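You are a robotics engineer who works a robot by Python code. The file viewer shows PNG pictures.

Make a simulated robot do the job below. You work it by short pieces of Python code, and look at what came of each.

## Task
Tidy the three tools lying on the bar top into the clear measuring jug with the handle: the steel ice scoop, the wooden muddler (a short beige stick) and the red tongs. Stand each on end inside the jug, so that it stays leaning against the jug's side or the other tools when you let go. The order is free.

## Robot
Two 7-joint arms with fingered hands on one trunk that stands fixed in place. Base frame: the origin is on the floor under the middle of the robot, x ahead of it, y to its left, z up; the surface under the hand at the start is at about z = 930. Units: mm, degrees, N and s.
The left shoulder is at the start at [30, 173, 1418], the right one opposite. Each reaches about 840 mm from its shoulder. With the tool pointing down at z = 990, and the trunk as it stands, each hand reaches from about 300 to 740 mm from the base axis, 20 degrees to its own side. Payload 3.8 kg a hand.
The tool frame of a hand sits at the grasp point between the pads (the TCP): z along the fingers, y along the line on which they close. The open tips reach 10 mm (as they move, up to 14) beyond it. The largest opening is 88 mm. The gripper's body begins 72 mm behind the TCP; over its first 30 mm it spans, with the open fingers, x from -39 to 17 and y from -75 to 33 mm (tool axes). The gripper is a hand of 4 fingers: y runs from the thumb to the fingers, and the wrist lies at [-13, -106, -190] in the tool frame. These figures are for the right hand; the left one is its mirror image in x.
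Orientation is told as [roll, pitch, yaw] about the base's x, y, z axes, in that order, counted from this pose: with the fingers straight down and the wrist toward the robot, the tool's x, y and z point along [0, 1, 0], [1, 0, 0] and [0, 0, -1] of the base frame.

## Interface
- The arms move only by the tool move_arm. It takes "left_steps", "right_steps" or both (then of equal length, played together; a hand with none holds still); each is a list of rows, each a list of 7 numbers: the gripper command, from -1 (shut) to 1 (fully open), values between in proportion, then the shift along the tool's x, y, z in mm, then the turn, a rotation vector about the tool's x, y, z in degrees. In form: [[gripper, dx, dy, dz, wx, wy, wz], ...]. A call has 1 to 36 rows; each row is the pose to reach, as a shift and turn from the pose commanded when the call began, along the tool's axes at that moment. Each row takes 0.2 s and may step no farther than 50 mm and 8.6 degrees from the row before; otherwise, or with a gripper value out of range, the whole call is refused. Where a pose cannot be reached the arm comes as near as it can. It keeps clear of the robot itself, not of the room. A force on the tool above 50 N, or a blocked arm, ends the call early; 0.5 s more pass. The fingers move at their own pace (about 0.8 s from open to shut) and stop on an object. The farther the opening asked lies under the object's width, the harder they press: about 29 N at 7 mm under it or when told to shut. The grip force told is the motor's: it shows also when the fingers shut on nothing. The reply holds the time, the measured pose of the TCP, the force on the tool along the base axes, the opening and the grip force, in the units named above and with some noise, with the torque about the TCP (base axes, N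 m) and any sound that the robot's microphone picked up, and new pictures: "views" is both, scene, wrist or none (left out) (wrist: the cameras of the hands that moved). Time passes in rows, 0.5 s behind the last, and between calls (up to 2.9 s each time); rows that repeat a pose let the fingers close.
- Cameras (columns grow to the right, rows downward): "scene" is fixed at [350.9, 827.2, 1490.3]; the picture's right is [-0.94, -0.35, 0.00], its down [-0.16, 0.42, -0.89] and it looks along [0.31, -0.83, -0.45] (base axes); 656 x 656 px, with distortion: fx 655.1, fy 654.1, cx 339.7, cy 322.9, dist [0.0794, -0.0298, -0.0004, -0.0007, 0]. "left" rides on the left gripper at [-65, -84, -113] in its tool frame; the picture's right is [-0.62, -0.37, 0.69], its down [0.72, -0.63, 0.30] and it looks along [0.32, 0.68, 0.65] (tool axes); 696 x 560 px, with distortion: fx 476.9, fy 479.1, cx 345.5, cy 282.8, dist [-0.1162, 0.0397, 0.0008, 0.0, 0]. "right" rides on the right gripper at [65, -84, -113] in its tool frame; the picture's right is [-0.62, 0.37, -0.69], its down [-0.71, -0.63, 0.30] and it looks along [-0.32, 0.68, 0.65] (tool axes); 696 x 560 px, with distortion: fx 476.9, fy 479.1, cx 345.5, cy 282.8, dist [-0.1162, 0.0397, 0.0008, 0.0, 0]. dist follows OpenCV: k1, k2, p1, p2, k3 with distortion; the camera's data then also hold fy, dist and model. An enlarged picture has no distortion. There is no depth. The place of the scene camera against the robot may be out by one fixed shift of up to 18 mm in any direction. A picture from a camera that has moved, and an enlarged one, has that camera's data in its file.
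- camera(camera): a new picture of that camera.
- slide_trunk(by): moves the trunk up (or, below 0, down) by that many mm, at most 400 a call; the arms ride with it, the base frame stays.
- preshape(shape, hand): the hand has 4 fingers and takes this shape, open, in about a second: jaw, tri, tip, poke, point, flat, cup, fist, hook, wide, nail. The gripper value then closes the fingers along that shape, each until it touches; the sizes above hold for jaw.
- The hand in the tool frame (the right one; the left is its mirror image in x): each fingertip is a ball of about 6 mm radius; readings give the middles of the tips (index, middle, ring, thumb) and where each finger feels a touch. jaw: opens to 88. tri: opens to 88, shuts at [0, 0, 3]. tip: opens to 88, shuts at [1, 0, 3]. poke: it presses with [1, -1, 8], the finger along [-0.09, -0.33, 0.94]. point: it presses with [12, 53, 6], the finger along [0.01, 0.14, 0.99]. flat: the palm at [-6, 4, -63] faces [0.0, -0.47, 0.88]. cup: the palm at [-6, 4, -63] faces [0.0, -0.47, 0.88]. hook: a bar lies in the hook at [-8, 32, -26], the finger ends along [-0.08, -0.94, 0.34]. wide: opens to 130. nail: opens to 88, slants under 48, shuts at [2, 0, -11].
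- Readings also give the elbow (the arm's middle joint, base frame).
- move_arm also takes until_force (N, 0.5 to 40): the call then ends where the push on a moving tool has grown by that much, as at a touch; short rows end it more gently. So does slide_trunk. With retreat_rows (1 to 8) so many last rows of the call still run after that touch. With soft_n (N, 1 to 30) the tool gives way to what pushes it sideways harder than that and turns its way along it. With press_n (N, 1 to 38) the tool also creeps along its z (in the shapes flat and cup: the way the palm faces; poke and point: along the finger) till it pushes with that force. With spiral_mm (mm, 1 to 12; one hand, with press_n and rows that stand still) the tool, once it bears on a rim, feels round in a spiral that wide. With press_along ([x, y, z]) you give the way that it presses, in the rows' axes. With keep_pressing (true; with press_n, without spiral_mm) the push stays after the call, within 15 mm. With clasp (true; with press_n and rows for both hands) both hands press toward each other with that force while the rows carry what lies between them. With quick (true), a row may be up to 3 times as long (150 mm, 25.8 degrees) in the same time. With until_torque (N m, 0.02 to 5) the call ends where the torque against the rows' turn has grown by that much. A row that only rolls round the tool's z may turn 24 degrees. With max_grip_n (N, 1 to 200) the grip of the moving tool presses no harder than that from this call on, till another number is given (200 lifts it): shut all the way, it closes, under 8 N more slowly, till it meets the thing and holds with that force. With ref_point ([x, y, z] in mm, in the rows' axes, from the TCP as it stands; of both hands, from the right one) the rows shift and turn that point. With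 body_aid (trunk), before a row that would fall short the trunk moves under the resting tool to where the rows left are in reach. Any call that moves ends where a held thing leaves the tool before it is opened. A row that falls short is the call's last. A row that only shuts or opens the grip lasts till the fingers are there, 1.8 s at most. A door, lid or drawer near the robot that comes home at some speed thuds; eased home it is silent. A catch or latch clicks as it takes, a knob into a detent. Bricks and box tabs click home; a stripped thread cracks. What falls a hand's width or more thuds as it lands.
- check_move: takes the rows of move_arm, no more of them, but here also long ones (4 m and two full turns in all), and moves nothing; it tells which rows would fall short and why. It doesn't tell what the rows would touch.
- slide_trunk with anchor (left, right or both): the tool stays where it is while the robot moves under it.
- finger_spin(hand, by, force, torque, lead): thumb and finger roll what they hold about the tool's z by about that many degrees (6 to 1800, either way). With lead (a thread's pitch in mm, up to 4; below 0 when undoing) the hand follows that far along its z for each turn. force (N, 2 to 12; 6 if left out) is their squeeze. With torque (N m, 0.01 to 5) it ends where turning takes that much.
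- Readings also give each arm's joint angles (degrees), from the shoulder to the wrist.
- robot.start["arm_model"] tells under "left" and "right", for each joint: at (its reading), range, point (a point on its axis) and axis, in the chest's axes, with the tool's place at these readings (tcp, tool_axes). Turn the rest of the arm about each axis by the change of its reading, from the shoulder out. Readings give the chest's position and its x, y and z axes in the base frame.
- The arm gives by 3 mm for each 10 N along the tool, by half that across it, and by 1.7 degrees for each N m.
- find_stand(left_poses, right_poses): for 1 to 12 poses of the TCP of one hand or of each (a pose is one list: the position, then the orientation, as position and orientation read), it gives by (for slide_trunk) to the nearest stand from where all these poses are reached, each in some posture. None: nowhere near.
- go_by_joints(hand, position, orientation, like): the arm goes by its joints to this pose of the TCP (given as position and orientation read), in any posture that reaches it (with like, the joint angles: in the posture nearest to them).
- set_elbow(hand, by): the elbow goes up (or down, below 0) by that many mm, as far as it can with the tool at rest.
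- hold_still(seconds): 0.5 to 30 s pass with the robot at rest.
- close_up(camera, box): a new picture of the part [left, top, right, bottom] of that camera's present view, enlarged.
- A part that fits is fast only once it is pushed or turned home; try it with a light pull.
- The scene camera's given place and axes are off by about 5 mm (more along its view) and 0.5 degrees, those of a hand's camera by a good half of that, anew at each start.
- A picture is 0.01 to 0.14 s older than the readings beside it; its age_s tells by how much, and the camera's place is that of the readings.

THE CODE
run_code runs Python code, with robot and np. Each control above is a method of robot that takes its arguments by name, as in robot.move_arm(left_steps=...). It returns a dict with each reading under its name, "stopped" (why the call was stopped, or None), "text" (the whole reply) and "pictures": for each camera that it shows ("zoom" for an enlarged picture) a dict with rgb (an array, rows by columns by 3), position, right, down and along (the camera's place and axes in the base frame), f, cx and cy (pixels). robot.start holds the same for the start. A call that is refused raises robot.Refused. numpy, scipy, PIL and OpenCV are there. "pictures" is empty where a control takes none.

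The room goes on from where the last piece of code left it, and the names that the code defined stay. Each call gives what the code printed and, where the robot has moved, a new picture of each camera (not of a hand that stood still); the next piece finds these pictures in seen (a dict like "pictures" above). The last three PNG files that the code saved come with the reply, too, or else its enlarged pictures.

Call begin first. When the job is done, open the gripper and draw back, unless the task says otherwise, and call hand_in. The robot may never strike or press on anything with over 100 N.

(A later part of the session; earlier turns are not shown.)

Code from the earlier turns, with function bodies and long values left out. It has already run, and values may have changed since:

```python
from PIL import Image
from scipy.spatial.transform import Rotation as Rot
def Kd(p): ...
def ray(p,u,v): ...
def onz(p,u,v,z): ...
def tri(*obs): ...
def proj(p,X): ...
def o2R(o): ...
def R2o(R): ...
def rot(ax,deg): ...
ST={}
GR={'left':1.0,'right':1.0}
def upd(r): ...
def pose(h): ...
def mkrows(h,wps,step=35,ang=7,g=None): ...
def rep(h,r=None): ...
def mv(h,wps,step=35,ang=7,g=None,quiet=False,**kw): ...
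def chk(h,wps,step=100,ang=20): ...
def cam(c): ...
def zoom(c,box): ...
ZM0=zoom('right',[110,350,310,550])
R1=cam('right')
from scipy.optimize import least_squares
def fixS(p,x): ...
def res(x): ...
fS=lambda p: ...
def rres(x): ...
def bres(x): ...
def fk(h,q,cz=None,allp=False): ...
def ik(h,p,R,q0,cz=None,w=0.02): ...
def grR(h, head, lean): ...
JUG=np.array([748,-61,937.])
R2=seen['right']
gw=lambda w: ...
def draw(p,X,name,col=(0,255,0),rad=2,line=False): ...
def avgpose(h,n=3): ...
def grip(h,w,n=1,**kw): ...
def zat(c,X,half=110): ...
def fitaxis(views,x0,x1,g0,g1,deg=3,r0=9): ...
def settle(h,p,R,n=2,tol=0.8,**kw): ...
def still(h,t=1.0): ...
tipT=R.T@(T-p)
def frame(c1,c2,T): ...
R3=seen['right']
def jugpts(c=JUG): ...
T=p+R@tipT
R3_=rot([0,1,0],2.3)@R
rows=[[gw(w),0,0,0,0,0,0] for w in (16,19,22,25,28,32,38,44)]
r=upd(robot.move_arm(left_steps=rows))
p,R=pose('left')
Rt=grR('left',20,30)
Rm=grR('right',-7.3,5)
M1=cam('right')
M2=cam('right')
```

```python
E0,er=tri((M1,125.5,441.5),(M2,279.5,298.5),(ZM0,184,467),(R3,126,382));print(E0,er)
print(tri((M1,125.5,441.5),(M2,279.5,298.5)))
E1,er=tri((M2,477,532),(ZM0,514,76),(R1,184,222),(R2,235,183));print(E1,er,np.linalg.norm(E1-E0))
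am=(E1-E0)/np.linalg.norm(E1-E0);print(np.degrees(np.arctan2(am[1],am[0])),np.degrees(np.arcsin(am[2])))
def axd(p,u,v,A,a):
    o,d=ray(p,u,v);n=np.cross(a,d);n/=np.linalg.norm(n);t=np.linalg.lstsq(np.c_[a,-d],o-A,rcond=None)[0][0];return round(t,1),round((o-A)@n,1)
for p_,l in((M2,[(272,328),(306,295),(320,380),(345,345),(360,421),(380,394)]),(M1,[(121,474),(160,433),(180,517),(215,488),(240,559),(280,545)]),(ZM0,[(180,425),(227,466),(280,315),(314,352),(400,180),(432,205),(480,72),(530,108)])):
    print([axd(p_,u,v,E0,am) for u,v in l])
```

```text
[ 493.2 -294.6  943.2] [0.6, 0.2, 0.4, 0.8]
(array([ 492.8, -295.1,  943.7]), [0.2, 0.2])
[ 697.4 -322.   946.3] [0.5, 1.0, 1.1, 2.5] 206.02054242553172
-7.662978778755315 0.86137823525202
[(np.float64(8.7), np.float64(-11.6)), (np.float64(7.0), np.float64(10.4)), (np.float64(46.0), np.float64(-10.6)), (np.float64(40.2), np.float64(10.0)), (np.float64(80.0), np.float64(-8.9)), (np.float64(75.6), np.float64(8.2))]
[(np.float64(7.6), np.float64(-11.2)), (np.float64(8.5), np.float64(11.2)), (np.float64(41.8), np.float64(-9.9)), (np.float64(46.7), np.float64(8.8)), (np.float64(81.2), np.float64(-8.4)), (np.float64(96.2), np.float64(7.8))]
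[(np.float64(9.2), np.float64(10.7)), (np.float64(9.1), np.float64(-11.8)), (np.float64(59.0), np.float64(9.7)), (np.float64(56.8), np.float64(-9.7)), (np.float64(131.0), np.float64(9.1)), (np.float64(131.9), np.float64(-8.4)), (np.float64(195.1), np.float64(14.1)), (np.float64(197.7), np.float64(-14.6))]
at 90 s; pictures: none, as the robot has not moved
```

```python
E0=np.array([493,-294.8,943.5]);am=(E1-E0)/np.linalg.norm(E1-E0)
Rm=grR('right',-7.6,5)
Gm=E0+22*am;tg=Gm-2.0*Rm[:,2];print(tg)
mv('right',[(tg+[0,0,50],Rm),(tg+[0,0,14],Rm)],step=15,g=gw(42))
mv('right',[(tg,Rm)],step=4,until_force=3)
settle('right',tg,Rm,2)
r=grip('right',28)
r=grip('right',12,n=4,max_grip_n=3)
```

```text
[ 514.6 -297.7  945.8]
right p [515.6, -299.5, 959.5] o [-5.2, -0.1, 82.5] F [-0.2, 0.1, 0.4] T [-0.02, -0.04, 0.01] w 41.8 gf 0.1 q [7.9, 53.6, -31.9, 79.4, -129.2, -63.3, 37.3] elbow [301.1, -283.3, 1346.6] chest z 1208.2
right p [513.2, -296.0, 945.4] o [-4.8, 0.2, 82.4] F [-0.1, 0.0, -1.4] T [-0.01, 0.03, -0.01] w 41.8 gf 0.0 q [8.2, 55.2, -31.6, 79.2, -128.7, -62.3, 36.8] elbow [308.8, -284.7, 1336.8] chest z 1208.2
right p [515.1, -295.9, 946.3] o [-5.2, -0.1, 82.4] F [0.6, -0.2, -0.4] T [0.01, 0.02, 0.03] w 41.8 gf 0.2 q [8.5, 55.3, -31.4, 79.1, -128.4, -62.2, 36.3] elbow [303.1, -280.9, 1337.4] chest z 1208.2
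right p [515.3, -296.2, 945.9] o [-5.2, -0.1, 82.4] F [0.2, 0.7, -0.2] T [0.01, 0.01, 0.01] w 28.6 gf 0.0 q [8.5, 55.3, -31.4, 79.0, -128.4, -62.2, 36.3] elbow [306.0, -286.2, 1335.3] chest z 1208.2
[[5.3, 19.3, 2.5], [-8.8, 20.6, 4.1], [-23.5, 21.1, -0.8], [0.2, -19.3, 2.7]] []
right p [515.4, -296.0, 946.2] o [-5.2, -0.1, 82.5] F [0.0, 0.8, 0.4] T [0.03, -0.01, 0.0] w 18.2 gf 2.8 q [8.5, 55.3, -31.4, 79.0, -128.4, -62.3, 36.3] elbow [306.0, -286.2, 1335.3] chest z 1208.2
[[5.0, 14.9, 3.4], [-9.2, 14.6, 2.8], [-23.3, 12.5, 1.2], [-0.3, -16.0, 2.0]] [('right_touch', [[5.3, 10.2, 3.5], [-9.4, 9.3, 3.5], [-23.5, 9.5, 1.4], [0.4, -11.5, 4.0]])]
at 97 s; pictures: scene, right
```

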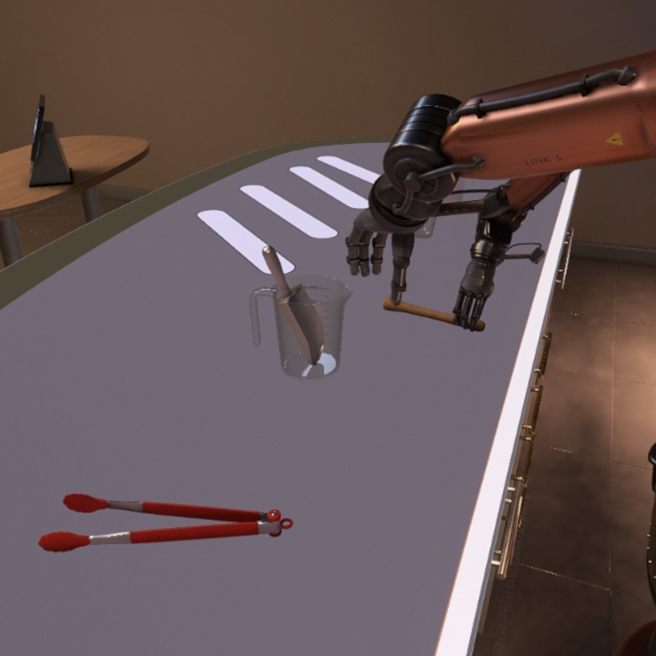

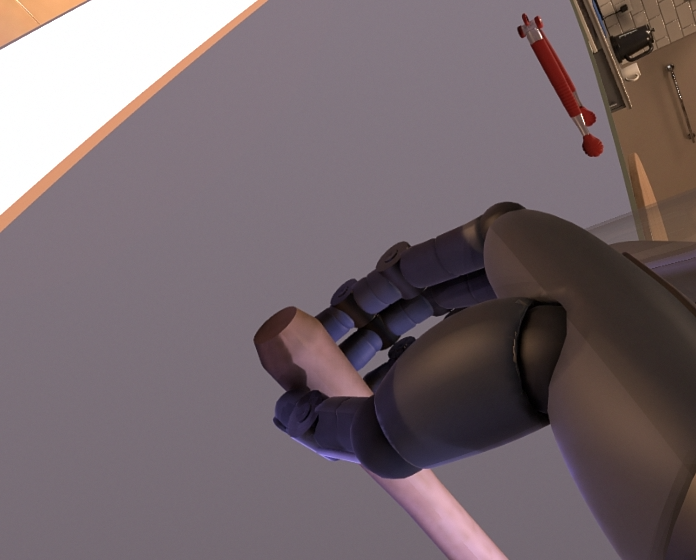

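```python
r=grip('right',12,n=3,max_grip_n=10)
r=grip('right',12,n=3,max_grip_n=17)
M3=cam('right')
p,R=pose('right');headT=R.T@(E1-p);print(headT)
mv('right',[(p+[0,0,20],R)],step=6)
still('right',1.5)
M4=cam('right')
ZA=fS(zoom('scene',[370,240,510,380]))
```

```text
right p [515.3, -296.2, 946.1] o [-5.2, -0.1, 82.5] F [0.6, 0.4, 1.1] T [-0.06, 0.01, 0.05] w 16.7 gf 10.0 q [8.5, 55.3, -31.4, 79.0, -128.4, -62.3, 36.3] elbow [306.0, -286.2, 1335.3] chest z 1208.2
[[5.1, 14.4, 2.7], [-8.7, 14.0, 2.7], [-23.3, 12.1, 0.3], [0.1, -14.3, 2.0]] [('right_touch', [[6.2, 11.3, 3.7], [-8.8, 10.1, 3.1], [-23.3, 9.9, 0.8], [-0.3, -11.1, 1.8]])]
right p [515.2, -296.1, 946.0] o [-5.2, -0.1, 82.5] F [-0.2, -0.5, 0.7] T [-0.01, 0.02, 0.03] w 15.4 gf 16.6 q [8.5, 55.3, -31.4, 79.0, -128.4, -62.3, 36.3] elbow [306.0, -286.2, 1335.3] chest z 1208.2
[[3.5, 14.1, 2.8], [-8.7, 14.0, 2.7], [-22.7, 11.6, -0.8], [0.1, -14.3, 2.0]] [('right_touch', [[4.1, 11.3, 2.6], [-9.3, 10.6, 2.6], [-22.5, 8.4, 2.3], [0.0, -10.8, 2.8]])]
[-183.3   -1.9   16.4]
right p [514.8, -297.7, 966.3] o [-5.1, -0.1, 82.4] F [-0.6, -0.2, -0.2] T [0.0, 0.01, -0.03] w 15.9 gf 15.2 q [7.1, 53.0, -32.3, 79.8, -129.3, -63.5, 37.8] elbow [300.5, -284.0, 1351.1] chest z 1208.2
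  > right_touch: [[5.0, 11.6, 2.5], [-8.8, 10.0, 3.7], [-22.1, 6.6, 3.0], [0.3, -11.0, 2.7]]
meanF [0.03, -0.14, -0.14] T [0.0, 0.04, -0.03] w 15.0 gf 12.1 tips [[5.5, 13.6, 3.8], [-9.9, 13.9, 3.9], [-22.7, 11.3, -0.2], [-0.3, -15.2, 2.7]] touch [[6.7, 11.2, 3.3], [-8.4, 9.9, 5.0], [-22.0, 6.8, 3.3], [-0.6, -10.7, 3.4]]
at 101 s; pictures: scene, right, 162_zoom.png
```

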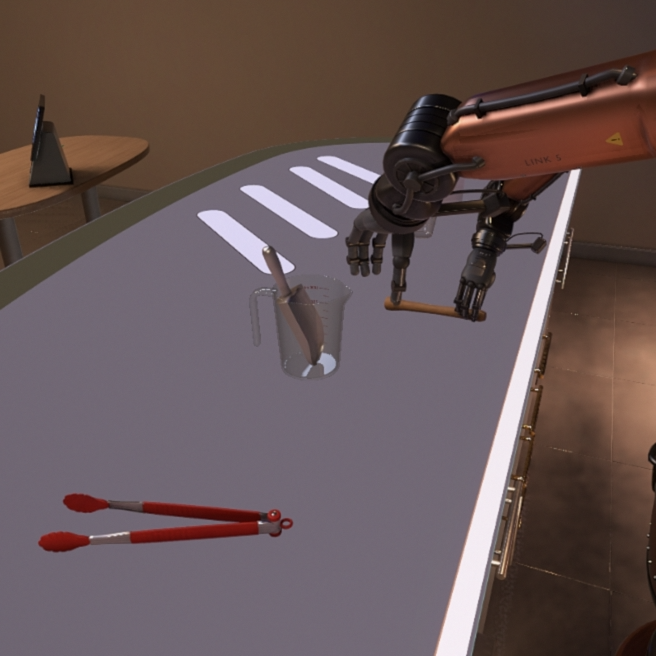

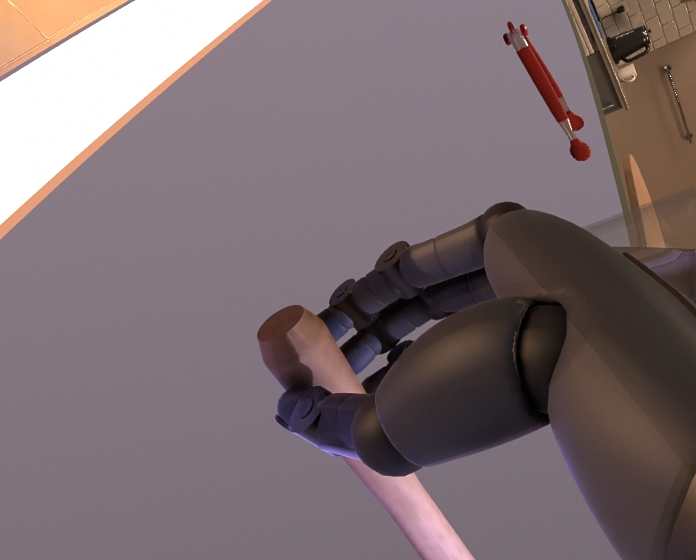

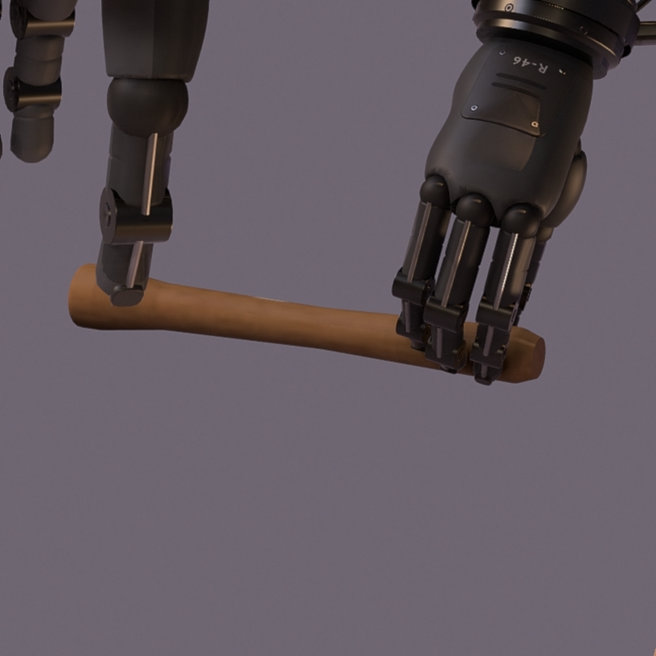

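```python
TZ=932.3
def mudpose(head_xy,h,th,alpha=1.0,dz=0):
    Rk=grR('right',h,alpha-th)
    d=np.array([np.cos(np.radians(h))*np.cos(np.radians(th)),np.sin(np.radians(h))*np.cos(np.radians(th)),-np.sin(np.radians(th))])
    hd=np.r_[head_xy,TZ+14*np.cos(np.radians(th))+dz]
    return hd-183.3*d-3.0*Rk[:,2],Rk
p,R=pose('right')
wps=[mudpose([697,-322],-7.6,5.3)]
print(wps[0][0],p)
for k in np.linspace(0,1,11)[1:]:
    wps.append(mudpose([697-110*k,-322],-7.6-92.4*k,5.3+70*k,dz=3*k**3))
print(np.array([w[0] for w in wps]))
chk('right',wps)
q=np.array(ST['right_joint angles'])
for w in wps[::2]:
    q,e=ik('right',w[0],w[1],q);print(q,round(e,1))
```

```text
[ 516.3 -297.9  966.2] [ 514.8 -297.8  966.1]
[[ 516.3 -297.9  966.2]
 [ 515.2 -270.3  988. ]
 [ 520.5 -246.4 1009. ]
 [ 531.  -227.7 1028.9]
 [ 545.  -215.6 1047.4]
 [ 560.6 -210.7 1064.2]
 [ 575.6 -213.1 1079.2]
 [ 588.2 -222.4 1092.1]
 [ 596.4 -237.5 1102.8]
 [ 598.9 -257.  1111.1]
 [ 594.6 -279.  1117. ]]
every row is in reach
right fingertips at the last pose, as now bent (base frame): [[610.0, -276.0, 1120.0], [609.0, -279.0, 1106.0], [605.0, -286.0, 1094.0], [581.0, -272.0, 1115.0]]
[   7.6   58.9  -34.5   68.4 -133.2  -74.    49.6] 0.0
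[   1.5   56.4  -36.7   71.  -128.6  -75.8   74.9] 0.0
[   1.4   56.5  -36.1   67.1 -121.5  -79.    98.5] 0.0
[   4.9   56.1  -33.9   65.  -112.   -78.9  116.3] 0.0
[  9.6  53.1 -31.   70.7 -99.9 -75.4 124.6] 0.0
[ 14.8  48.2 -28.   83.9 -83.7 -72.9 122. ] 0.0
at 101 s; pictures: scene
```

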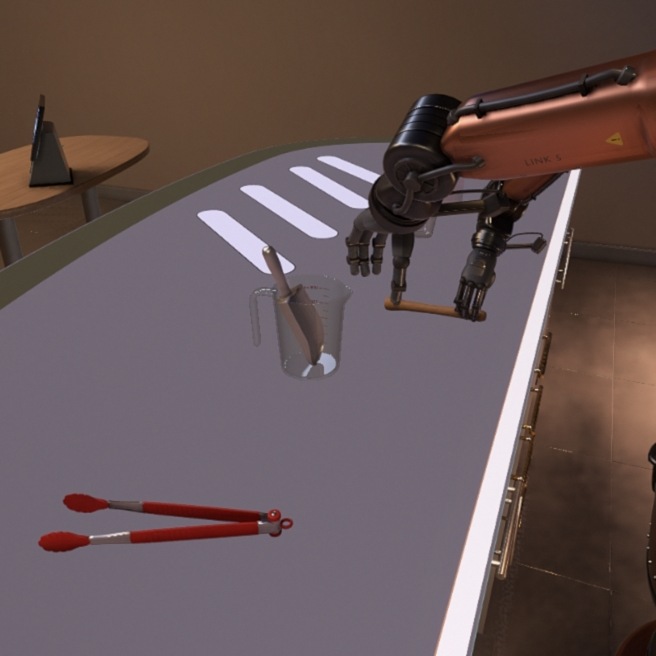

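```python
p,R=pose('right')
mv('right',[(p+[0,0,0.3],wps[0][1])],ang=1.5)
r=grip('right',11,n=2,max_grip_n=20)
mv('right',wps[1:6],step=12,ang=3)
still('right',0.5)
```

```text
right p [513.8, -296.7, 964.6] o [4.6, 0.2, 82.0] F [0.5, -0.3, 0.2] T [-0.01, -0.09, 0.04] w 15.2 gf 14.3 q [7.2, 58.7, -34.8, 69.1, -133.1, -73.6, 49.9] elbow [317.0, -273.2, 1325.7] chest z 1208.2
  > right_touch: [[4.6, 10.5, 3.4], [-8.9, 9.6, 2.7], [-23.0, 7.9, 0.1], [0.6, -11.2, 2.6]]
right p [514.1, -296.6, 964.3] o [4.6, 0.3, 82.0] F [-0.4, 0.1, 0.3] T [0.0, -0.05, 0.03] w 15.2 gf 19.2 q [7.2, 58.7, -34.8, 69.2, -133.1, -73.5, 49.8] elbow [317.0, -273.2, 1325.7] chest z 1208.2
[[5.4, 14.5, 3.0], [-9.1, 14.3, 2.8], [-23.6, 12.1, 0.0], [-0.5, -14.6, 1.7]] [('right_touch', [[5.7, 11.3, 3.4], [-8.9, 9.3, 2.6], [-22.4, 7.7, 1.1], [0.3, -10.4, 2.5]])]
right p [561.6, -211.5, 1065.7] o [39.3, -0.1, 36.5] F [0.3, 0.1, -0.9] T [-0.03, 0.01, -0.03] w 14.8 gf 15.7 q [3.0, 56.3, -34.8, 65.0, -117.4, -79.8, 108.7] elbow [311.9, -259.5, 1344.2] chest z 1205.3
  > right_touch: [[5.7, 11.2, 2.6], [-8.9, 9.8, 3.1], [-23.4, 8.1, 1.6], [0.5, -11.9, 3.3]]
meanF [-0.33, 0.33, -0.07] T [-0.03, -0.02, 0.01] w 14.8 gf 15.7 tips [[6.2, 14.7, 2.9], [-9.1, 14.3, 2.8], [-23.6, 12.1, 0.0], [-0.5, -14.6, 1.7]] touch [[5.1, 11.2, 2.7], [-9.1, 9.6, 3.2], [-22.8, 7.7, 2.2], [-0.3, -11.9, 2.8]]
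at 109 s; pictures: scene, right
```

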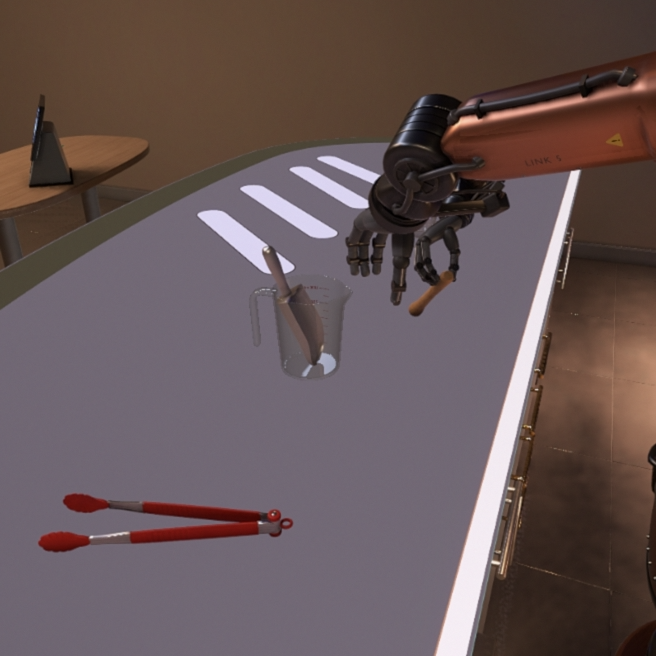

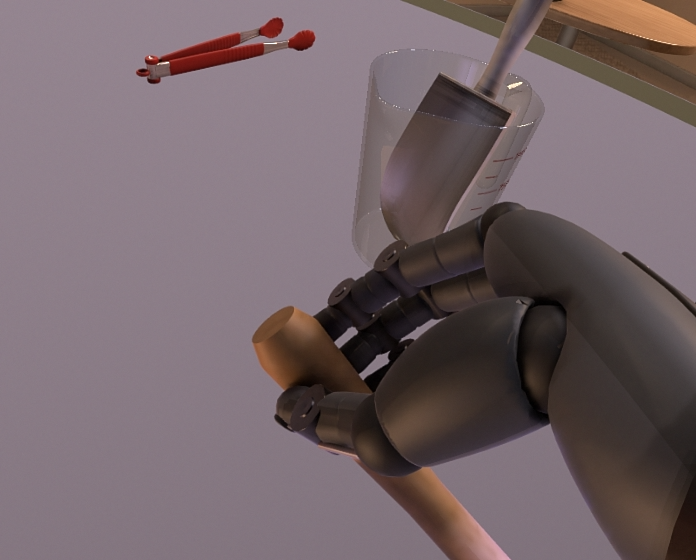

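```python
mv('right',wps[6:],step=12,ang=3)
Rv=grR('right',-130,-84)
chk('right',[([600,-260,1160],grR('right',-110,-80)),([640,-220,1290],Rv)])
mv('right',[([600,-260,1160],grR('right',-110,-80)),([640,-220,1290],Rv)],step=14,ang=3)
still('right',0.5)
mv('left',[([610,170,1230],o2R([0,3,-62]))])
LJ=cam('left')
ZA=fS(zoom('scene',[230,110,500,380]))
```

```text
right p [594.2, -279.7, 1116.5] o [74.3, -0.2, -10.2] F [0.2, 0.2, -1.7] T [-0.01, -0.02, -0.02] w 14.4 gf 14.8 q [15.2, 47.4, -27.0, 84.5, -84.1, -72.1, 121.8] elbow [273.9, -318.9, 1360.5] chest z 1205.3
  > right_touch: [[5.9, 10.3, 2.5], [-9.0, 9.4, 3.9], [-22.7, 9.0, 1.6], [-0.7, -10.3, 3.5]]
every row is in reach
right fingertips at the last pose, as now bent (base frame): [[653.0, -225.0, 1295.0], [652.0, -226.0, 1282.0], [648.0, -227.0, 1268.0], [630.0, -207.0, 1291.0]]
right p [639.0, -220.1, 1289.7] o [84.0, 0.0, -39.9] F [0.4, 0.1, -0.3] T [0.03, -0.01, -0.01] w 14.8 gf 15.7 q [-4.8, 23.9, -21.1, 105.3, -42.6, -40.2, 106.7] elbow [192.2, -267.2, 1471.6] chest z 1205.3
  > right_touch: [[5.6, 10.1, 2.1], [-7.8, 10.1, 4.4], [-22.8, 8.1, 2.6], [-0.2, -11.8, 3.1]]
meanF [-0.4, 0.05, -0.72] T [-0.03, 0.01, -0.03] w 14.8 gf 15.2 tips [[5.2, 14.4, 2.9], [-9.1, 14.3, 2.8], [-22.5, 11.4, 1.2], [-0.6, -13.8, 2.4]] touch [[4.5, 11.7, 2.8], [-8.7, 9.5, 4.2], [-21.5, 8.0, 3.8], [-0.2, -10.8, 2.5]]
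left p [611.7, 168.0, 1229.4] o [-0.2, 3.2, -62.1] F [0.6, 0.4, 0.4] T [0.03, 0.03, -0.01] w 56.6 gf 0.1 q [13.0, 46.5, 30.9, 47.4, -13.7, 74.0, -56.7] elbow [281.0, 279.8, 1378.1] chest z 1205.3
  > right_touch: [[5.0, 11.0, 2.4], [-7.8, 10.1, 4.4], [-21.8, 7.5, 2.9], [0.4, -10.7, 2.9]]
at 118 s; pictures: scene, right, left, 177_zoom.png
```

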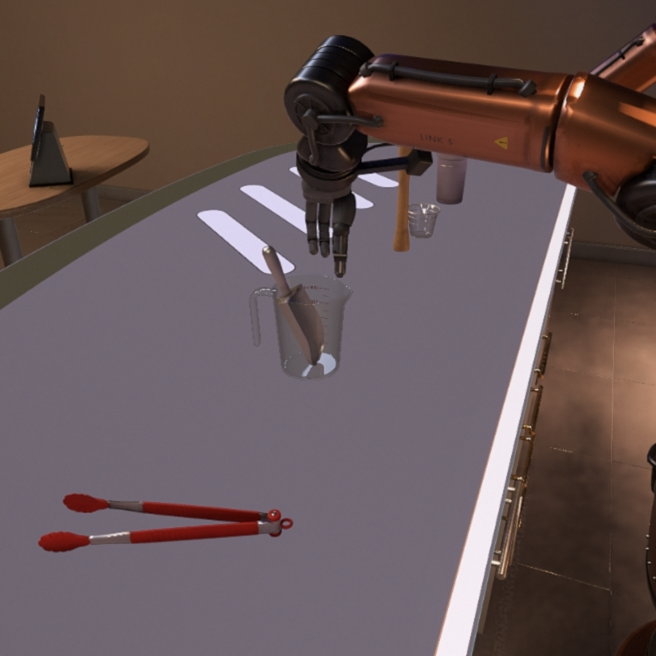

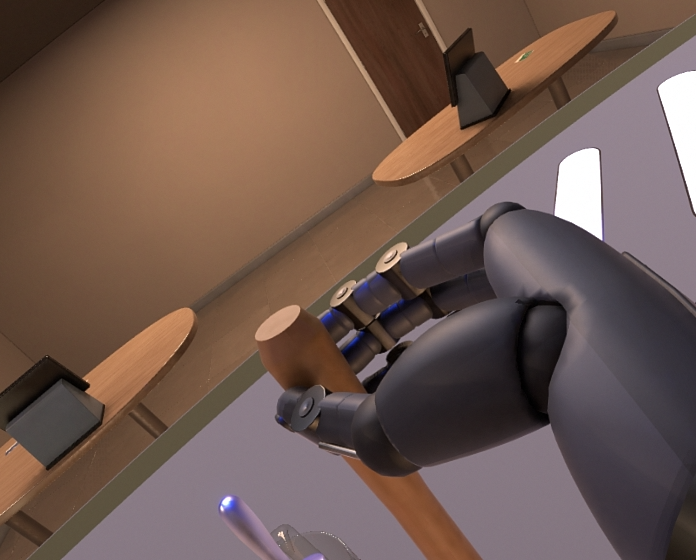

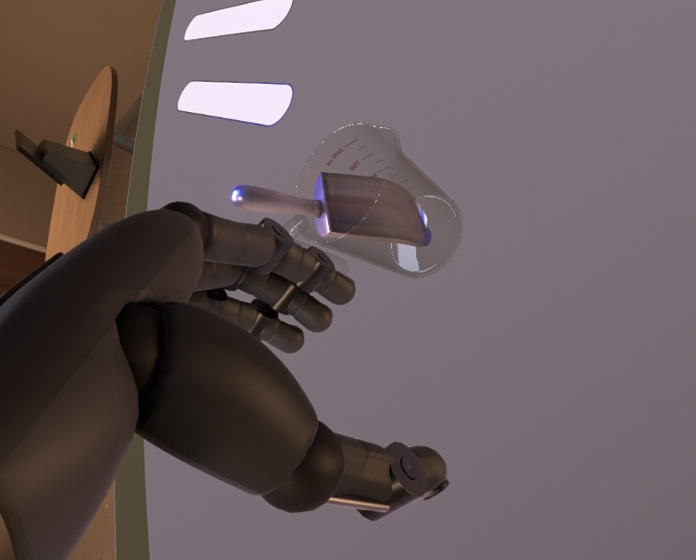

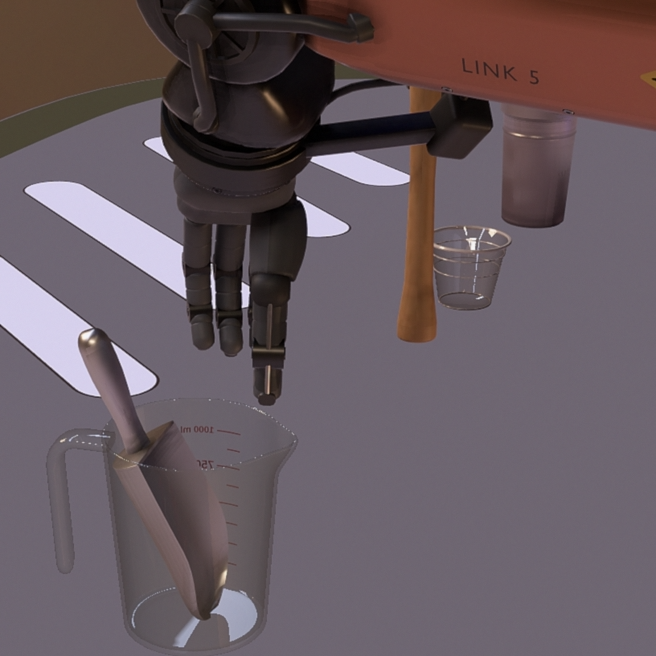

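```python
RM=seen['right']
ZL1=zat('left',JUG+[10,0,100],130)
mv('left',[([520,120,1190],o2R([0,-8,-55]))])
upd(robot.hold_still(seconds=0.5))
ZL2=zat('left',JUG+[10,0,100],130)
LJ2=cam('left')
ZA=fS(zoom('scene',[230,110,500,380]))
```

```text
left p [516.6, 120.5, 1193.2] o [0.3, -8.2, -55.0] F [-0.3, 0.5, -0.5] T [-0.01, 0.01, -0.03] w 56.6 gf 0.1 q [31.7, 24.8, 40.5, 100.1, 1.3, 34.4, -58.2] elbow [178.4, 331.2, 1448.5] chest z 1205.3
  > right_touch: [[4.7, 11.5, 3.0], [-7.8, 9.9, 4.3], [-21.9, 8.0, 3.2], [-0.1, -10.8, 3.0]]
at 120 s; pictures: scene, left, 180_zoom.png, 184_zoom.png, 186_zoom.png
```

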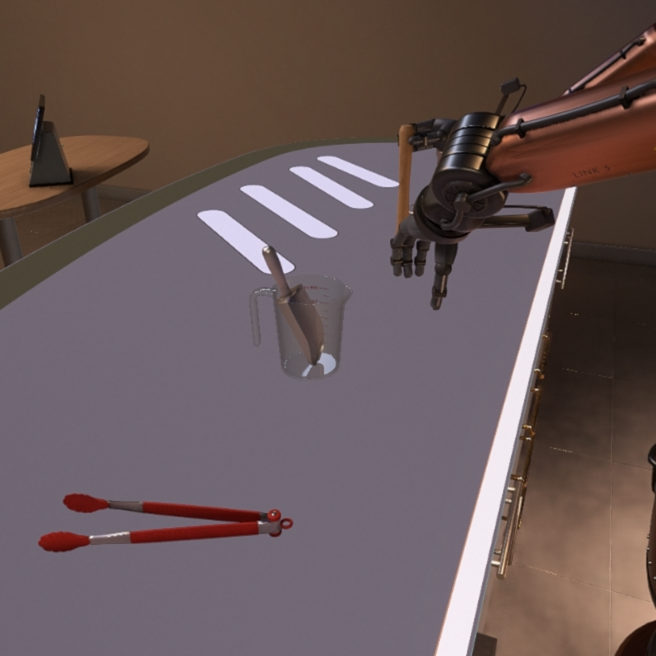

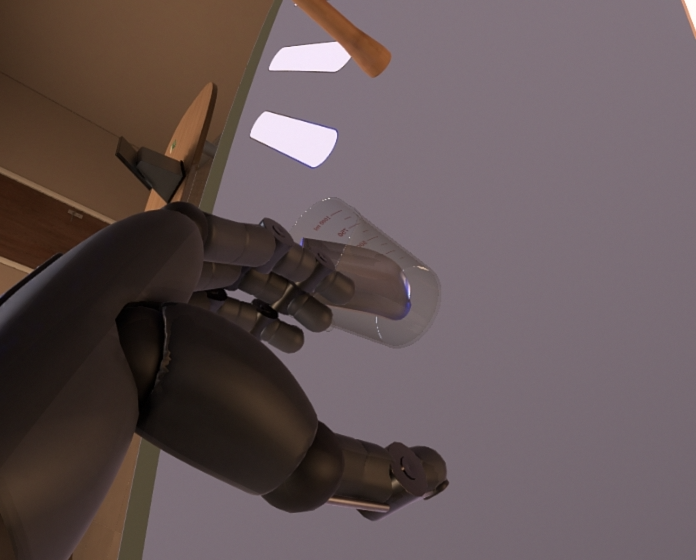

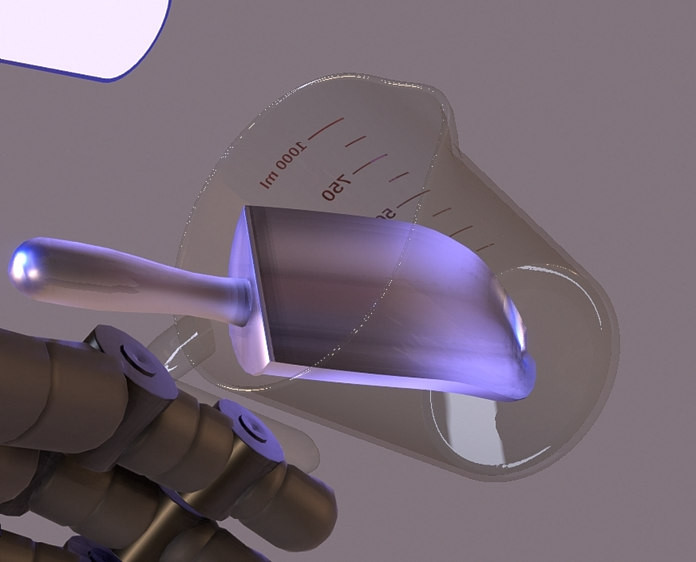

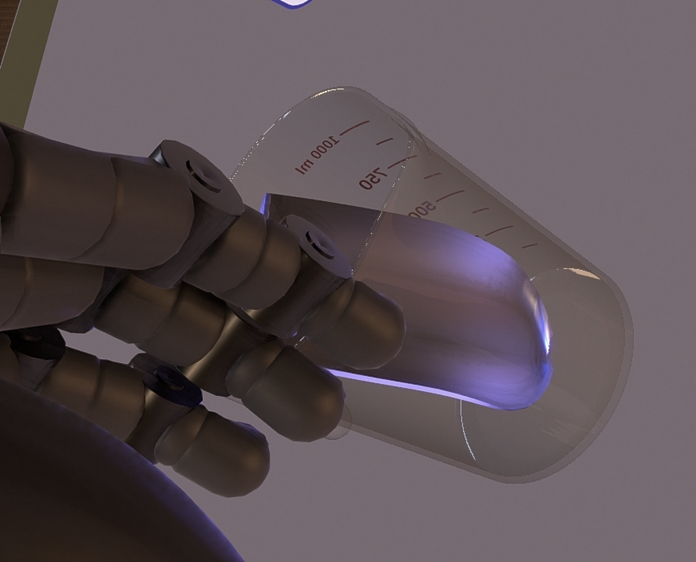

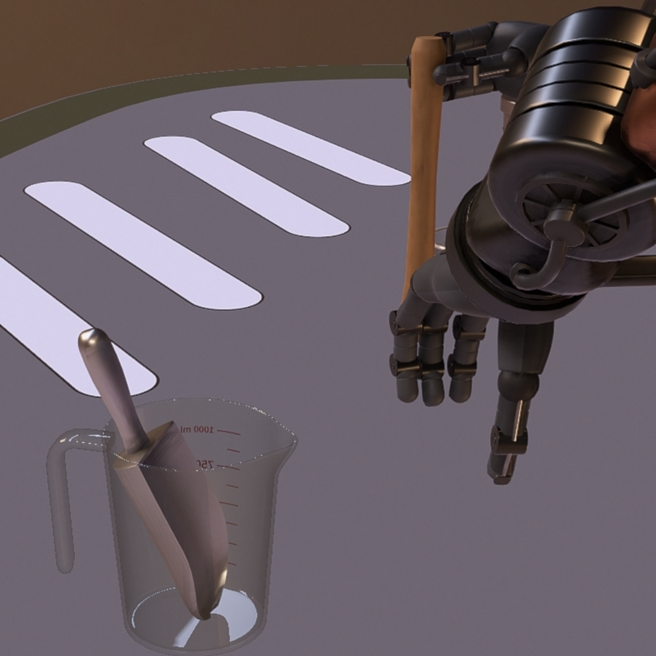

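```python
k1=tri((ZL1,246,207),(ZL2,268,194),(ZA,173,422));k2=tri((ZL1,273,362),(ZA,136,465));kT=tri((ZL1,526,345),(ZL2,549,352),(ZA,207,617));kH=tri((ZL1,40,268),(ZA,93,344))
print(k1,k2,kT,kH,sep='\n')
p,R=pose('right')
ft=tri((LJ2,381,64),(ZA,417,336));print('foot',ft,R.T@(ft[0]-p))
tp=tri((RM,279,323),(ZA,428,38));print('top',tp,R.T@(tp[0]-p),np.linalg.norm(tp[0]-ft[0]))
# jug check
draw(ZL1,jugpts(),'ov1.png')
```

```text
(array([ 775.2,  -91. , 1070.3]), [1.4, 0.5, 1.8])
(array([ 771.1,  -22.6, 1066.6]), [0.5, 0.5])
(array([744.5, -71. , 933.5]), [1.3, 2.0, 2.0])
(array([ 812.2,  -50.8, 1136. ]), [1.4, 1.4])
foot (array([ 634.1, -202.6, 1112.4]), [1.8, 1.8]) [-176.5  -14.2   28.7]
top (array([ 638.9, -219.6, 1312.1]), [0.1, 0.1]) [21.2  0.4 -1.7] 200.49768004417822
at 120 s; pictures: ov1.png
```

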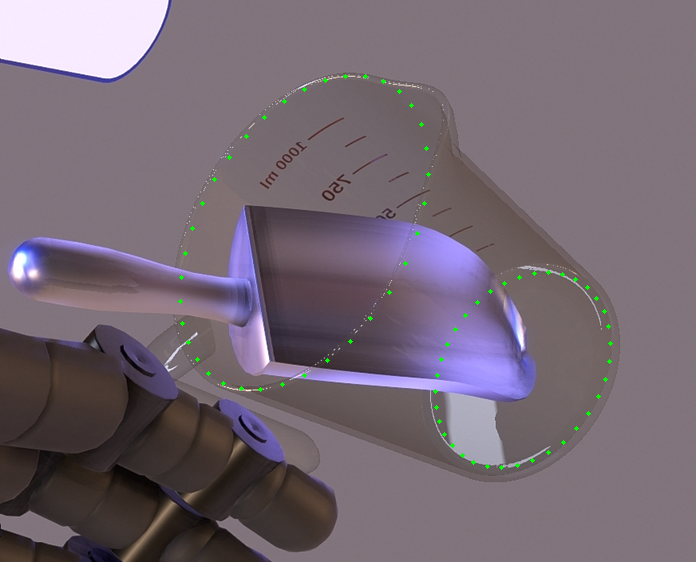

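```python
topT=np.array([21.2,0.4,-1.7]);mT=topT-np.array([-176.5,-14.2,28.7]);mT/=np.linalg.norm(mT);footT=topT-206*mT;print(footT)
def alignR(mT,tau,th,psi):
    # R maps tool-frame axis mT to an upward direction tilted by tau toward heading th; tool z has heading psi
    m=np.array([np.sin(np.radians(tau))*np.cos(np.radians(th)),np.sin(np.radians(tau))*np.sin(np.radians(th)),np.cos(np.radians(tau))])
    R0_=Rot.align_vectors([m],[mT])[0].as_matrix();best=None
    for a_ in np.arange(0,360,0.25):
        R_=rot(m,a_)@R0_;e=abs((np.degrees(np.arctan2(R_[1,2],R_[0,2]))-psi+180)%360-180)
        if best is None or e<best[0]: best=(e,R_)
    return best[1]
def handpts(h,w):
    P=[]
    for x in(5,-9,-23):
        ch=np.array([[x,w/2+6,3],[x,w/2+15,-13],[x,w/2+26,-38],[x,28,-72]])
        for i in range(3):
            for t in np.linspace(0,1,4): P.append(list(ch[i]+(ch[i+1]-ch[i])*t)+[8])
    ch=np.array([[0,-w/2-6,3],[0,-w/2-18,-14],[0,-w/2-32,-42],[0,-55,-80]])
    for i in range(3):
        for t in np.linspace(0,1,4): P.append(list(ch[i]+(ch[i+1]-ch[i])*t)+[9+3*i])
    for x in(-31,9):
        for y in np.linspace(-67,25,6):
            for z in(-76,-100): P.append([x,y,z,8])
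    P.append([65,-84,-113,24]);P.append([-13,-106,-190,50]);P.append([-13,-70,-140,42])
    P=np.array(P)
    if h=='left': P[:,0]*=-1
    return P
def segd(X,A,B):
    t=np.clip((X-A)@(B-A)/((B-A)@(B-A)),0,1);return np.linalg.norm(X-(A+t[:,None]*(B-A)),axis=1)
OBS={'scoop handle':(np.array([785,-56,1066.]),np.array([813,-51,1138.]),11),'plate':(k1[0],k2[0],3)}
def clear(h,p,R,w):
    P=handpts(h,w);X=p+P[:,:3]@R.T;out={}
    rr=np.linalg.norm(X[:,:2]-JUG[:2],axis=1)
    out['rim']=(np.hypot(rr-59,np.maximum(X[:,2]-1079,0))-P[:,3]).min().round(1)
    out['spout']=(np.linalg.norm(X-np.array([677,-72,1079]),axis=1)-P[:,3]).min().round(1)
    for k,(A,B,r_) in OBS.items(): out[k]=(segd(X,A,B)-r_-P[:,3]).min().round(1)
    return {k:float(v) for k,v in out.items()}
FOOT=np.array([726,-76,937.])
for psi in(15,30,45):
    for tau in(7,14):
        Rk=alignR(mT,tau,0,psi);pk=FOOT+[0,0,14*np.sin(np.radians(tau))]-Rk@footT
        print(psi,tau,pk,clear('right',pk,Rk,38),ik('right',pk,Rk,ST['right_joint angles']))
```

```text
[-181.9  -14.6   29.5]
15 7 [ 747.3  -77.5 1122.3] {'rim': 17.7, 'spout': 28.3, 'scoop handle': 38.5, 'plate': 29.4} (array([-18.2,  64.4,  -7.6,  76.1,  50.9, -54.2,  35.5]), np.float64(0.0439428059263928))
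15 14 [ 769.5  -77.5 1120. ] {'rim': 13.8, 'spout': 33.3, 'scoop handle': 17.1, 'plate': 19.6} (array([-13. ,  66.3,   1.9,  66. ,  58.9, -51.1,  16.3]), np.float64(0.05811632513629632))
30 7 [ 747.8  -77.8 1122.2] {'rim': 16.8, 'spout': 32.3, 'scoop handle': 40.6, 'plate': 24.5} (array([-28.2,  64.5, -32.3,  82.4,  28.9, -37.1,  70.2]), np.float64(0.037319313420221954))
30 14 [ 769.9  -77.7 1119.9] {'rim': 11.7, 'spout': 33.6, 'scoop handle': 22.6, 'plate': 17.0} (array([-40. ,  79.5, -63.1,  73.2,  13.5, -13.9, 112.5]), np.float64(0.04418438803770849))
45 7 [ 748.2  -77.9 1122.2] {'rim': 15.9, 'spout': 39.2, 'scoop handle': 34.1, 'plate': 20.3} (array([-18.9,  60.9, -26.9,  82.1,  -4.9, -37.2,  88.9]), np.float64(0.017689980014129032))
45 14 [ 770.4  -77.9 1119.8] {'rim': 10.0, 'spout': 38.1, 'scoop handle': 24.1, 'plate': 15.4} (array([-21.5,  63.8, -32.6,  73.4,  -9.2, -23.4,  99.6]), np.float64(0.020343699752218516))
at 120 s; pictures: none, as the robot has not moved
```

```python
mv('left',[([560,160,1200],o2R([0,-5,-52]))])
Rk=alignR(mT,6,0,30);pk=FOOT-Rk@footT
chk('right',[(pk+[0,0,168],Rk),(pk,Rk)])
mv('right',[(pk+[0,0,168],Rk)],step=12,ang=3)
still('right',0.5)
ZL2=zat('left',JUG+[-10,0,150],150)
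ZA=fS(zoom('scene',[210,130,470,390]))
```

```text
left p [560.8, 161.3, 1197.7] o [-0.2, -4.9, -52.0] F [1.4, -0.1, 0.3] T [-0.01, 0.03, -0.02] w 56.6 gf 0.0 q [27.0, 30.6, 34.5, 85.0, -4.0, 44.0, -54.2] elbow [206.7, 326.8, 1427.3] chest z 1205.3
  > right_touch: [[4.7, 10.9, 2.3], [-7.5, 10.2, 4.0], [-22.2, 6.9, 2.9], [-0.2, -10.9, 2.8]]
every row is in reach
right fingertips at the last pose, as now bent (base frame): [[756.0, -87.0, 1125.0], [753.0, -89.0, 1111.0], [746.0, -89.0, 1098.0], [740.0, -63.0, 1120.0]]
right p [746.6, -75.8, 1290.7] o [76.2, -1.1, -59.6] F [0.0, 0.1, -0.3] T [-0.02, 0.01, 0.0] w 14.7 gf 15.1 q [-43.4, 54.7, -51.5, 79.7, 33.8, -16.4, 70.1] elbow [249.3, -70.2, 1423.1] chest z 1208.5
  > right_touch: [[4.9, 11.6, 3.2], [-8.5, 10.0, 4.6], [-22.4, 6.3, 2.2], [-0.1, -11.4, 4.0]]
meanF [-0.16, 0.2, -0.53] T [-0.02, -0.01, 0.0] w 14.7 gf 15.1 tips [[5.2, 14.4, 2.9], [-9.1, 14.3, 2.8], [-22.7, 11.6, 1.2], [-0.6, -13.8, 2.4]] touch [[4.6, 10.6, 3.1], [-7.6, 9.8, 4.1], [-22.2, 6.8, 2.7], [-0.2, -11.3, 3.5]]
at 125 s; pictures: scene, right, left, 193_zoom.png, 194_zoom.png
```

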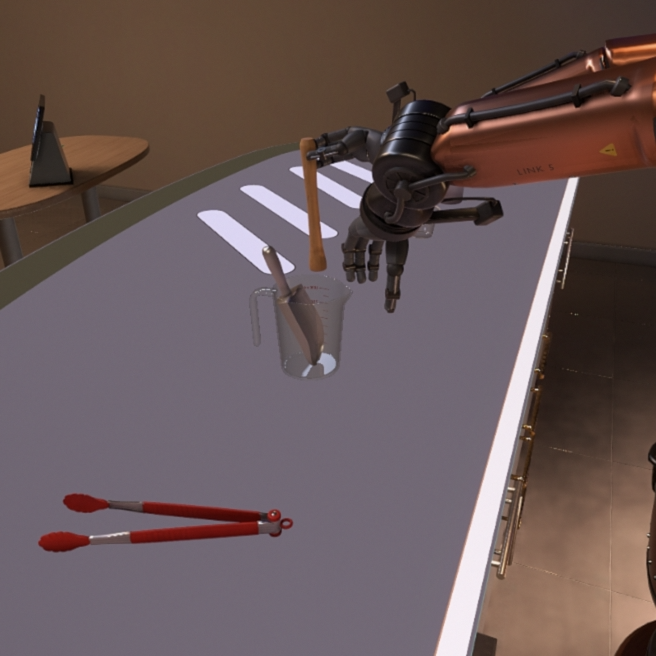

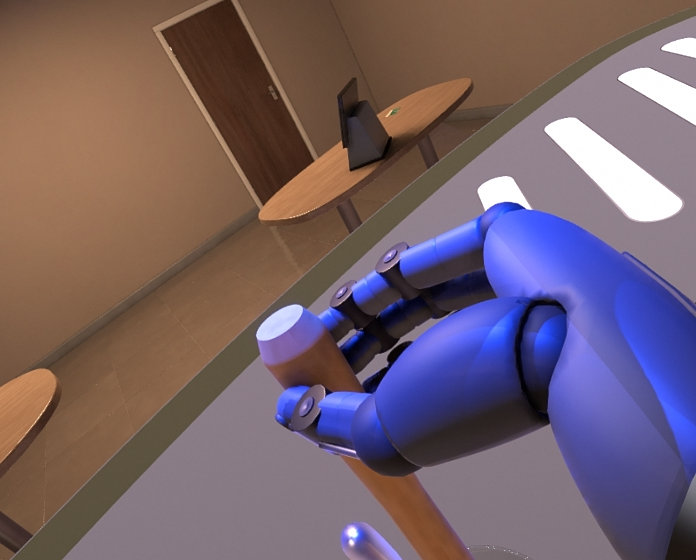

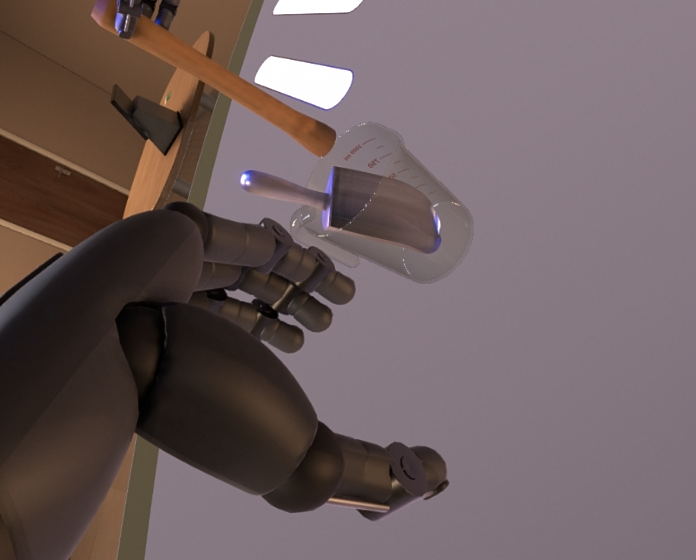

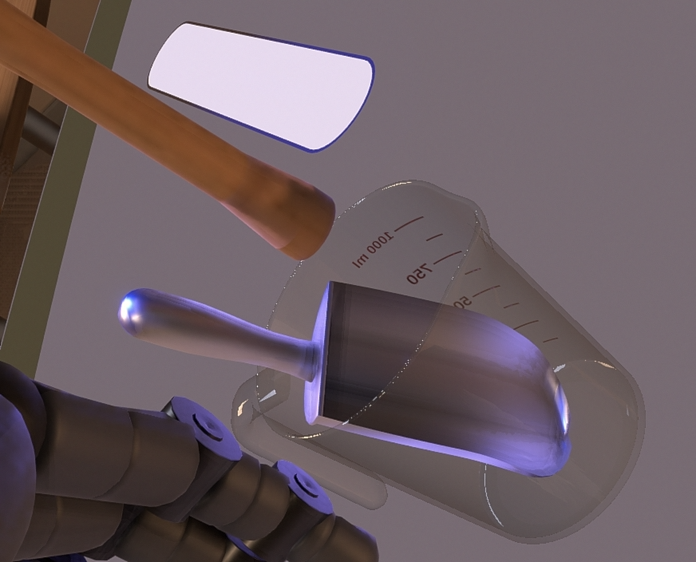

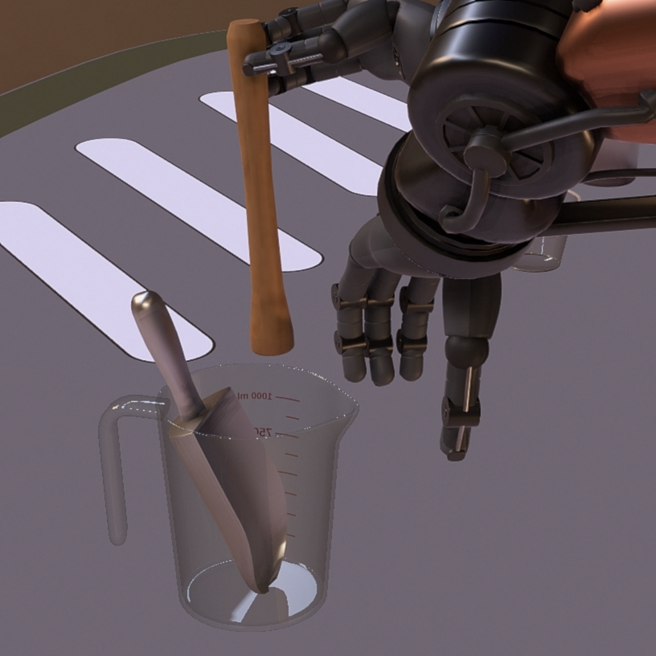

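```python
p,R=pose('right')
ft=tri((ZL2,312,230),(ZA,273,347));print(ft,'model',p+R@footT,R.T@(ft[0]-p))
L_=seen['left']
print([axd(ZL2,u,v,p+R@topT,-R@mT) for u,v in[(332,200),(294,259),(250,160),(222,204),(60,38),(30,85)]])
print([axd(ZA,u,v,p+R@topT,-R@mT) for u,v in[(251,345),(294,342),(249,270),(279,268),(239,130),(271,128),(227,40),(265,38)]])
t=np.linspace(0,2*np.pi,13)
ring=lambda c,m,r:c+r*(np.outer(np.cos(t),np.cross(m,[0,1,0])/np.linalg.norm(np.cross(m,[0,1,0])))+np.outer(np.sin(t),np.cross(m,np.cross(m,[0,1,0]))/np.linalg.norm(np.cross(m,[0,1,0]))))
X=np.r_[ring(p+R@footT,R@mT,14),ring(p+R@topT,R@mT,8)]
draw(ZL2,X,'ov1.png');draw(ZA,X,'ov2.png')
```

```text
(array([ 735.8,  -73.8, 1110.7]), [1.1, 1.1]) model [ 729.   -75.5 1105.2] [-174.9  -12.5   34.7]
[(np.float64(198.4), np.float64(8.2)), (np.float64(196.3), np.float64(-18.4)), (np.float64(162.7), np.float64(4.5)), (np.float64(161.1), np.float64(-14.4)), (np.float64(86.7), np.float64(5.3)), (np.float64(84.6), np.float64(-12.9))]
[(np.float64(197.4), np.float64(-19.8)), (np.float64(198.9), np.float64(7.5)), (np.float64(148.7), np.float64(-15.2)), (np.float64(149.6), np.float64(3.4)), (np.float64(61.9), np.float64(-10.9)), (np.float64(62.8), np.float64(8.3)), (np.float64(8.7), np.float64(-11.5)), (np.float64(10.0), np.float64(10.8))]
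at 125 s; pictures: ov1.png, ov2.png
```

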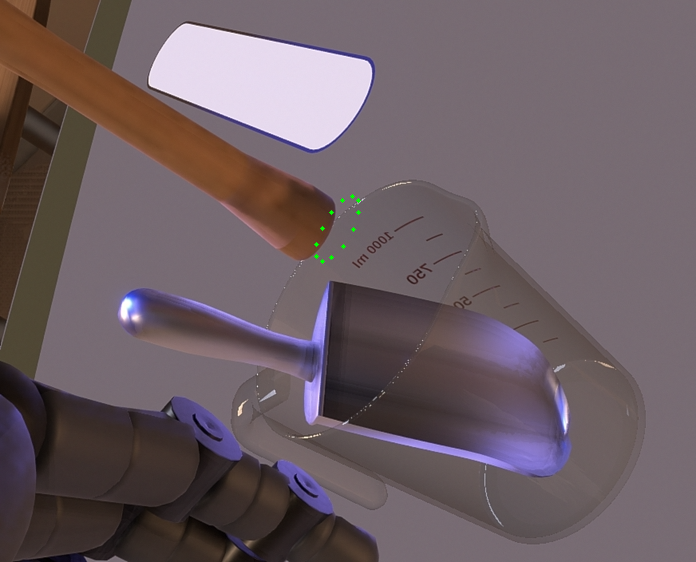

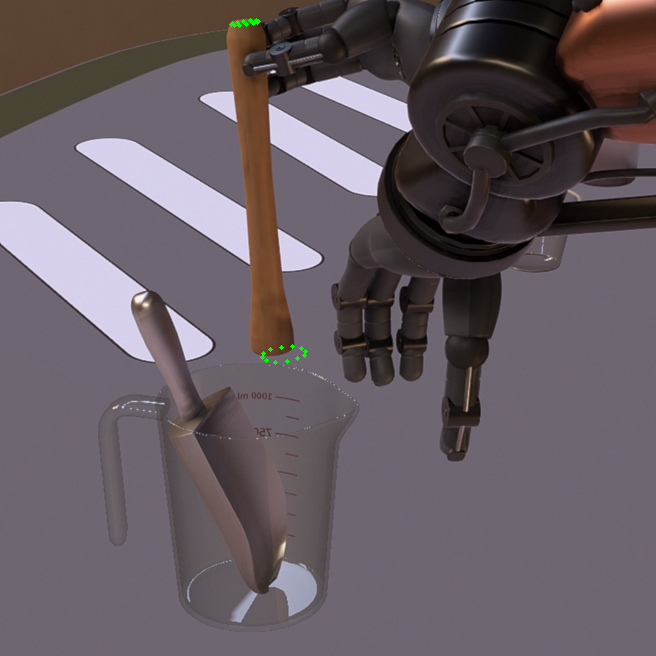

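```python
RM=cam('right');ZRM=zoom('right',[330,430,492,560])
mids=[(ZL2,313,229.5),(ZL2,236,182),(ZL2,45,61.5),(ZA,272.5,343.5),(ZA,264,269),(ZA,255,129),(ZA,246,39),(RM,279,323),(RM,445,553)]
def fm(x):
    A=np.r_[x[0],x[1],1311];B=np.r_[x[2],x[3],1110];a=(B-A)/np.linalg.norm(B-A);out=[]
    for p_,u,v in mids:
        o,d=ray(p_,u,v);n=np.cross(a,d);n/=np.linalg.norm(n);out.append((o-A)@n)
    return out
f=least_squares(fm,[750,-76,735,-74]);print(f.x,f.fun,p+R@topT)
```

```text
[749.  -72.9 737.1 -75.3] [ 0.1 -0.4 -0.8  0.7 -0.7  0.8 -0.1  0.1  0.5] [ 750.2  -75.9 1310.1]
at 125 s; pictures: 197_zoom.png
```

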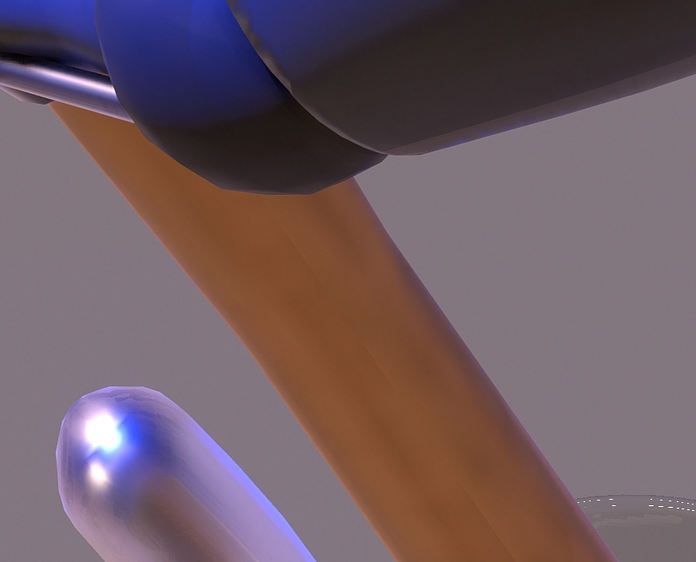

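```python
footT=R.T@(np.array([736.5,-75,1110])-p);topT=R.T@(np.array([749.5,-74.5,1310.5])-p);mT=(topT-footT)/np.linalg.norm(topT-footT);print(footT,topT)
FOOT=np.array([725,-76,937.])
Rk=alignR(mT,7,0,30);pk=FOOT-Rk@footT;print(pk,clear('right',pk,Rk,38))
mv('right',[(pk+[0,0,160],Rk),(pk+[0,0,90],Rk)],step=10,until_force=2)
if not ST['stopped']: mv('right',[(pk+[0,0,28],Rk)],step=6,until_force=1.5)
p,R=pose('right');print('foot',p+R@footT)
ZL2=zat('left',JUG+[0,0,90],120)
ZA=fS(zoom('scene',[230,210,410,390]))
```

```text
[-175.7  -11.1   34.9] [21.6 -1.1 -1.7]
[ 746.   -79.  1115.2] {'rim': 9.6, 'spout': 31.2, 'scoop handle': 41.0, 'plate': 20.7}
right p [746.4, -78.5, 1205.4] o [73.3, 0.4, -59.8] F [-0.1, 1.5, -0.8] T [-0.01, -0.02, 0.03] w 13.9 gf 13.9 q [-39.3, 60.0, -47.3, 82.9, 29.6, -22.3, 76.0] elbow [271.8, -65.0, 1395.8] chest z 1208.6
  > right_touch: [[5.2, 11.1, 3.3], [-8.7, 9.7, 4.8], [-21.7, 7.3, 3.2], [0.1, -10.7, 3.0]]
right p [743.9, -77.8, 1141.7] o [73.1, 0.8, -60.3] F [-1.3, 0.0, -0.7] T [-0.02, -0.01, -0.01] w 15.0 gf 16.3 q [-35.4, 65.2, -43.0, 83.6, 28.9, -29.3, 78.2] elbow [290.3, -63.3, 1365.7] chest z 1208.6
  > right_touch: [[4.9, 11.1, 3.3], [-8.6, 9.9, 4.8], [-21.9, 6.8, 2.9], [0.0, -10.7, 2.5]]
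foot [721.8 -74.7 963.6]
at 132 s; pictures: scene, right, 201_zoom.png, 202_zoom.png
```

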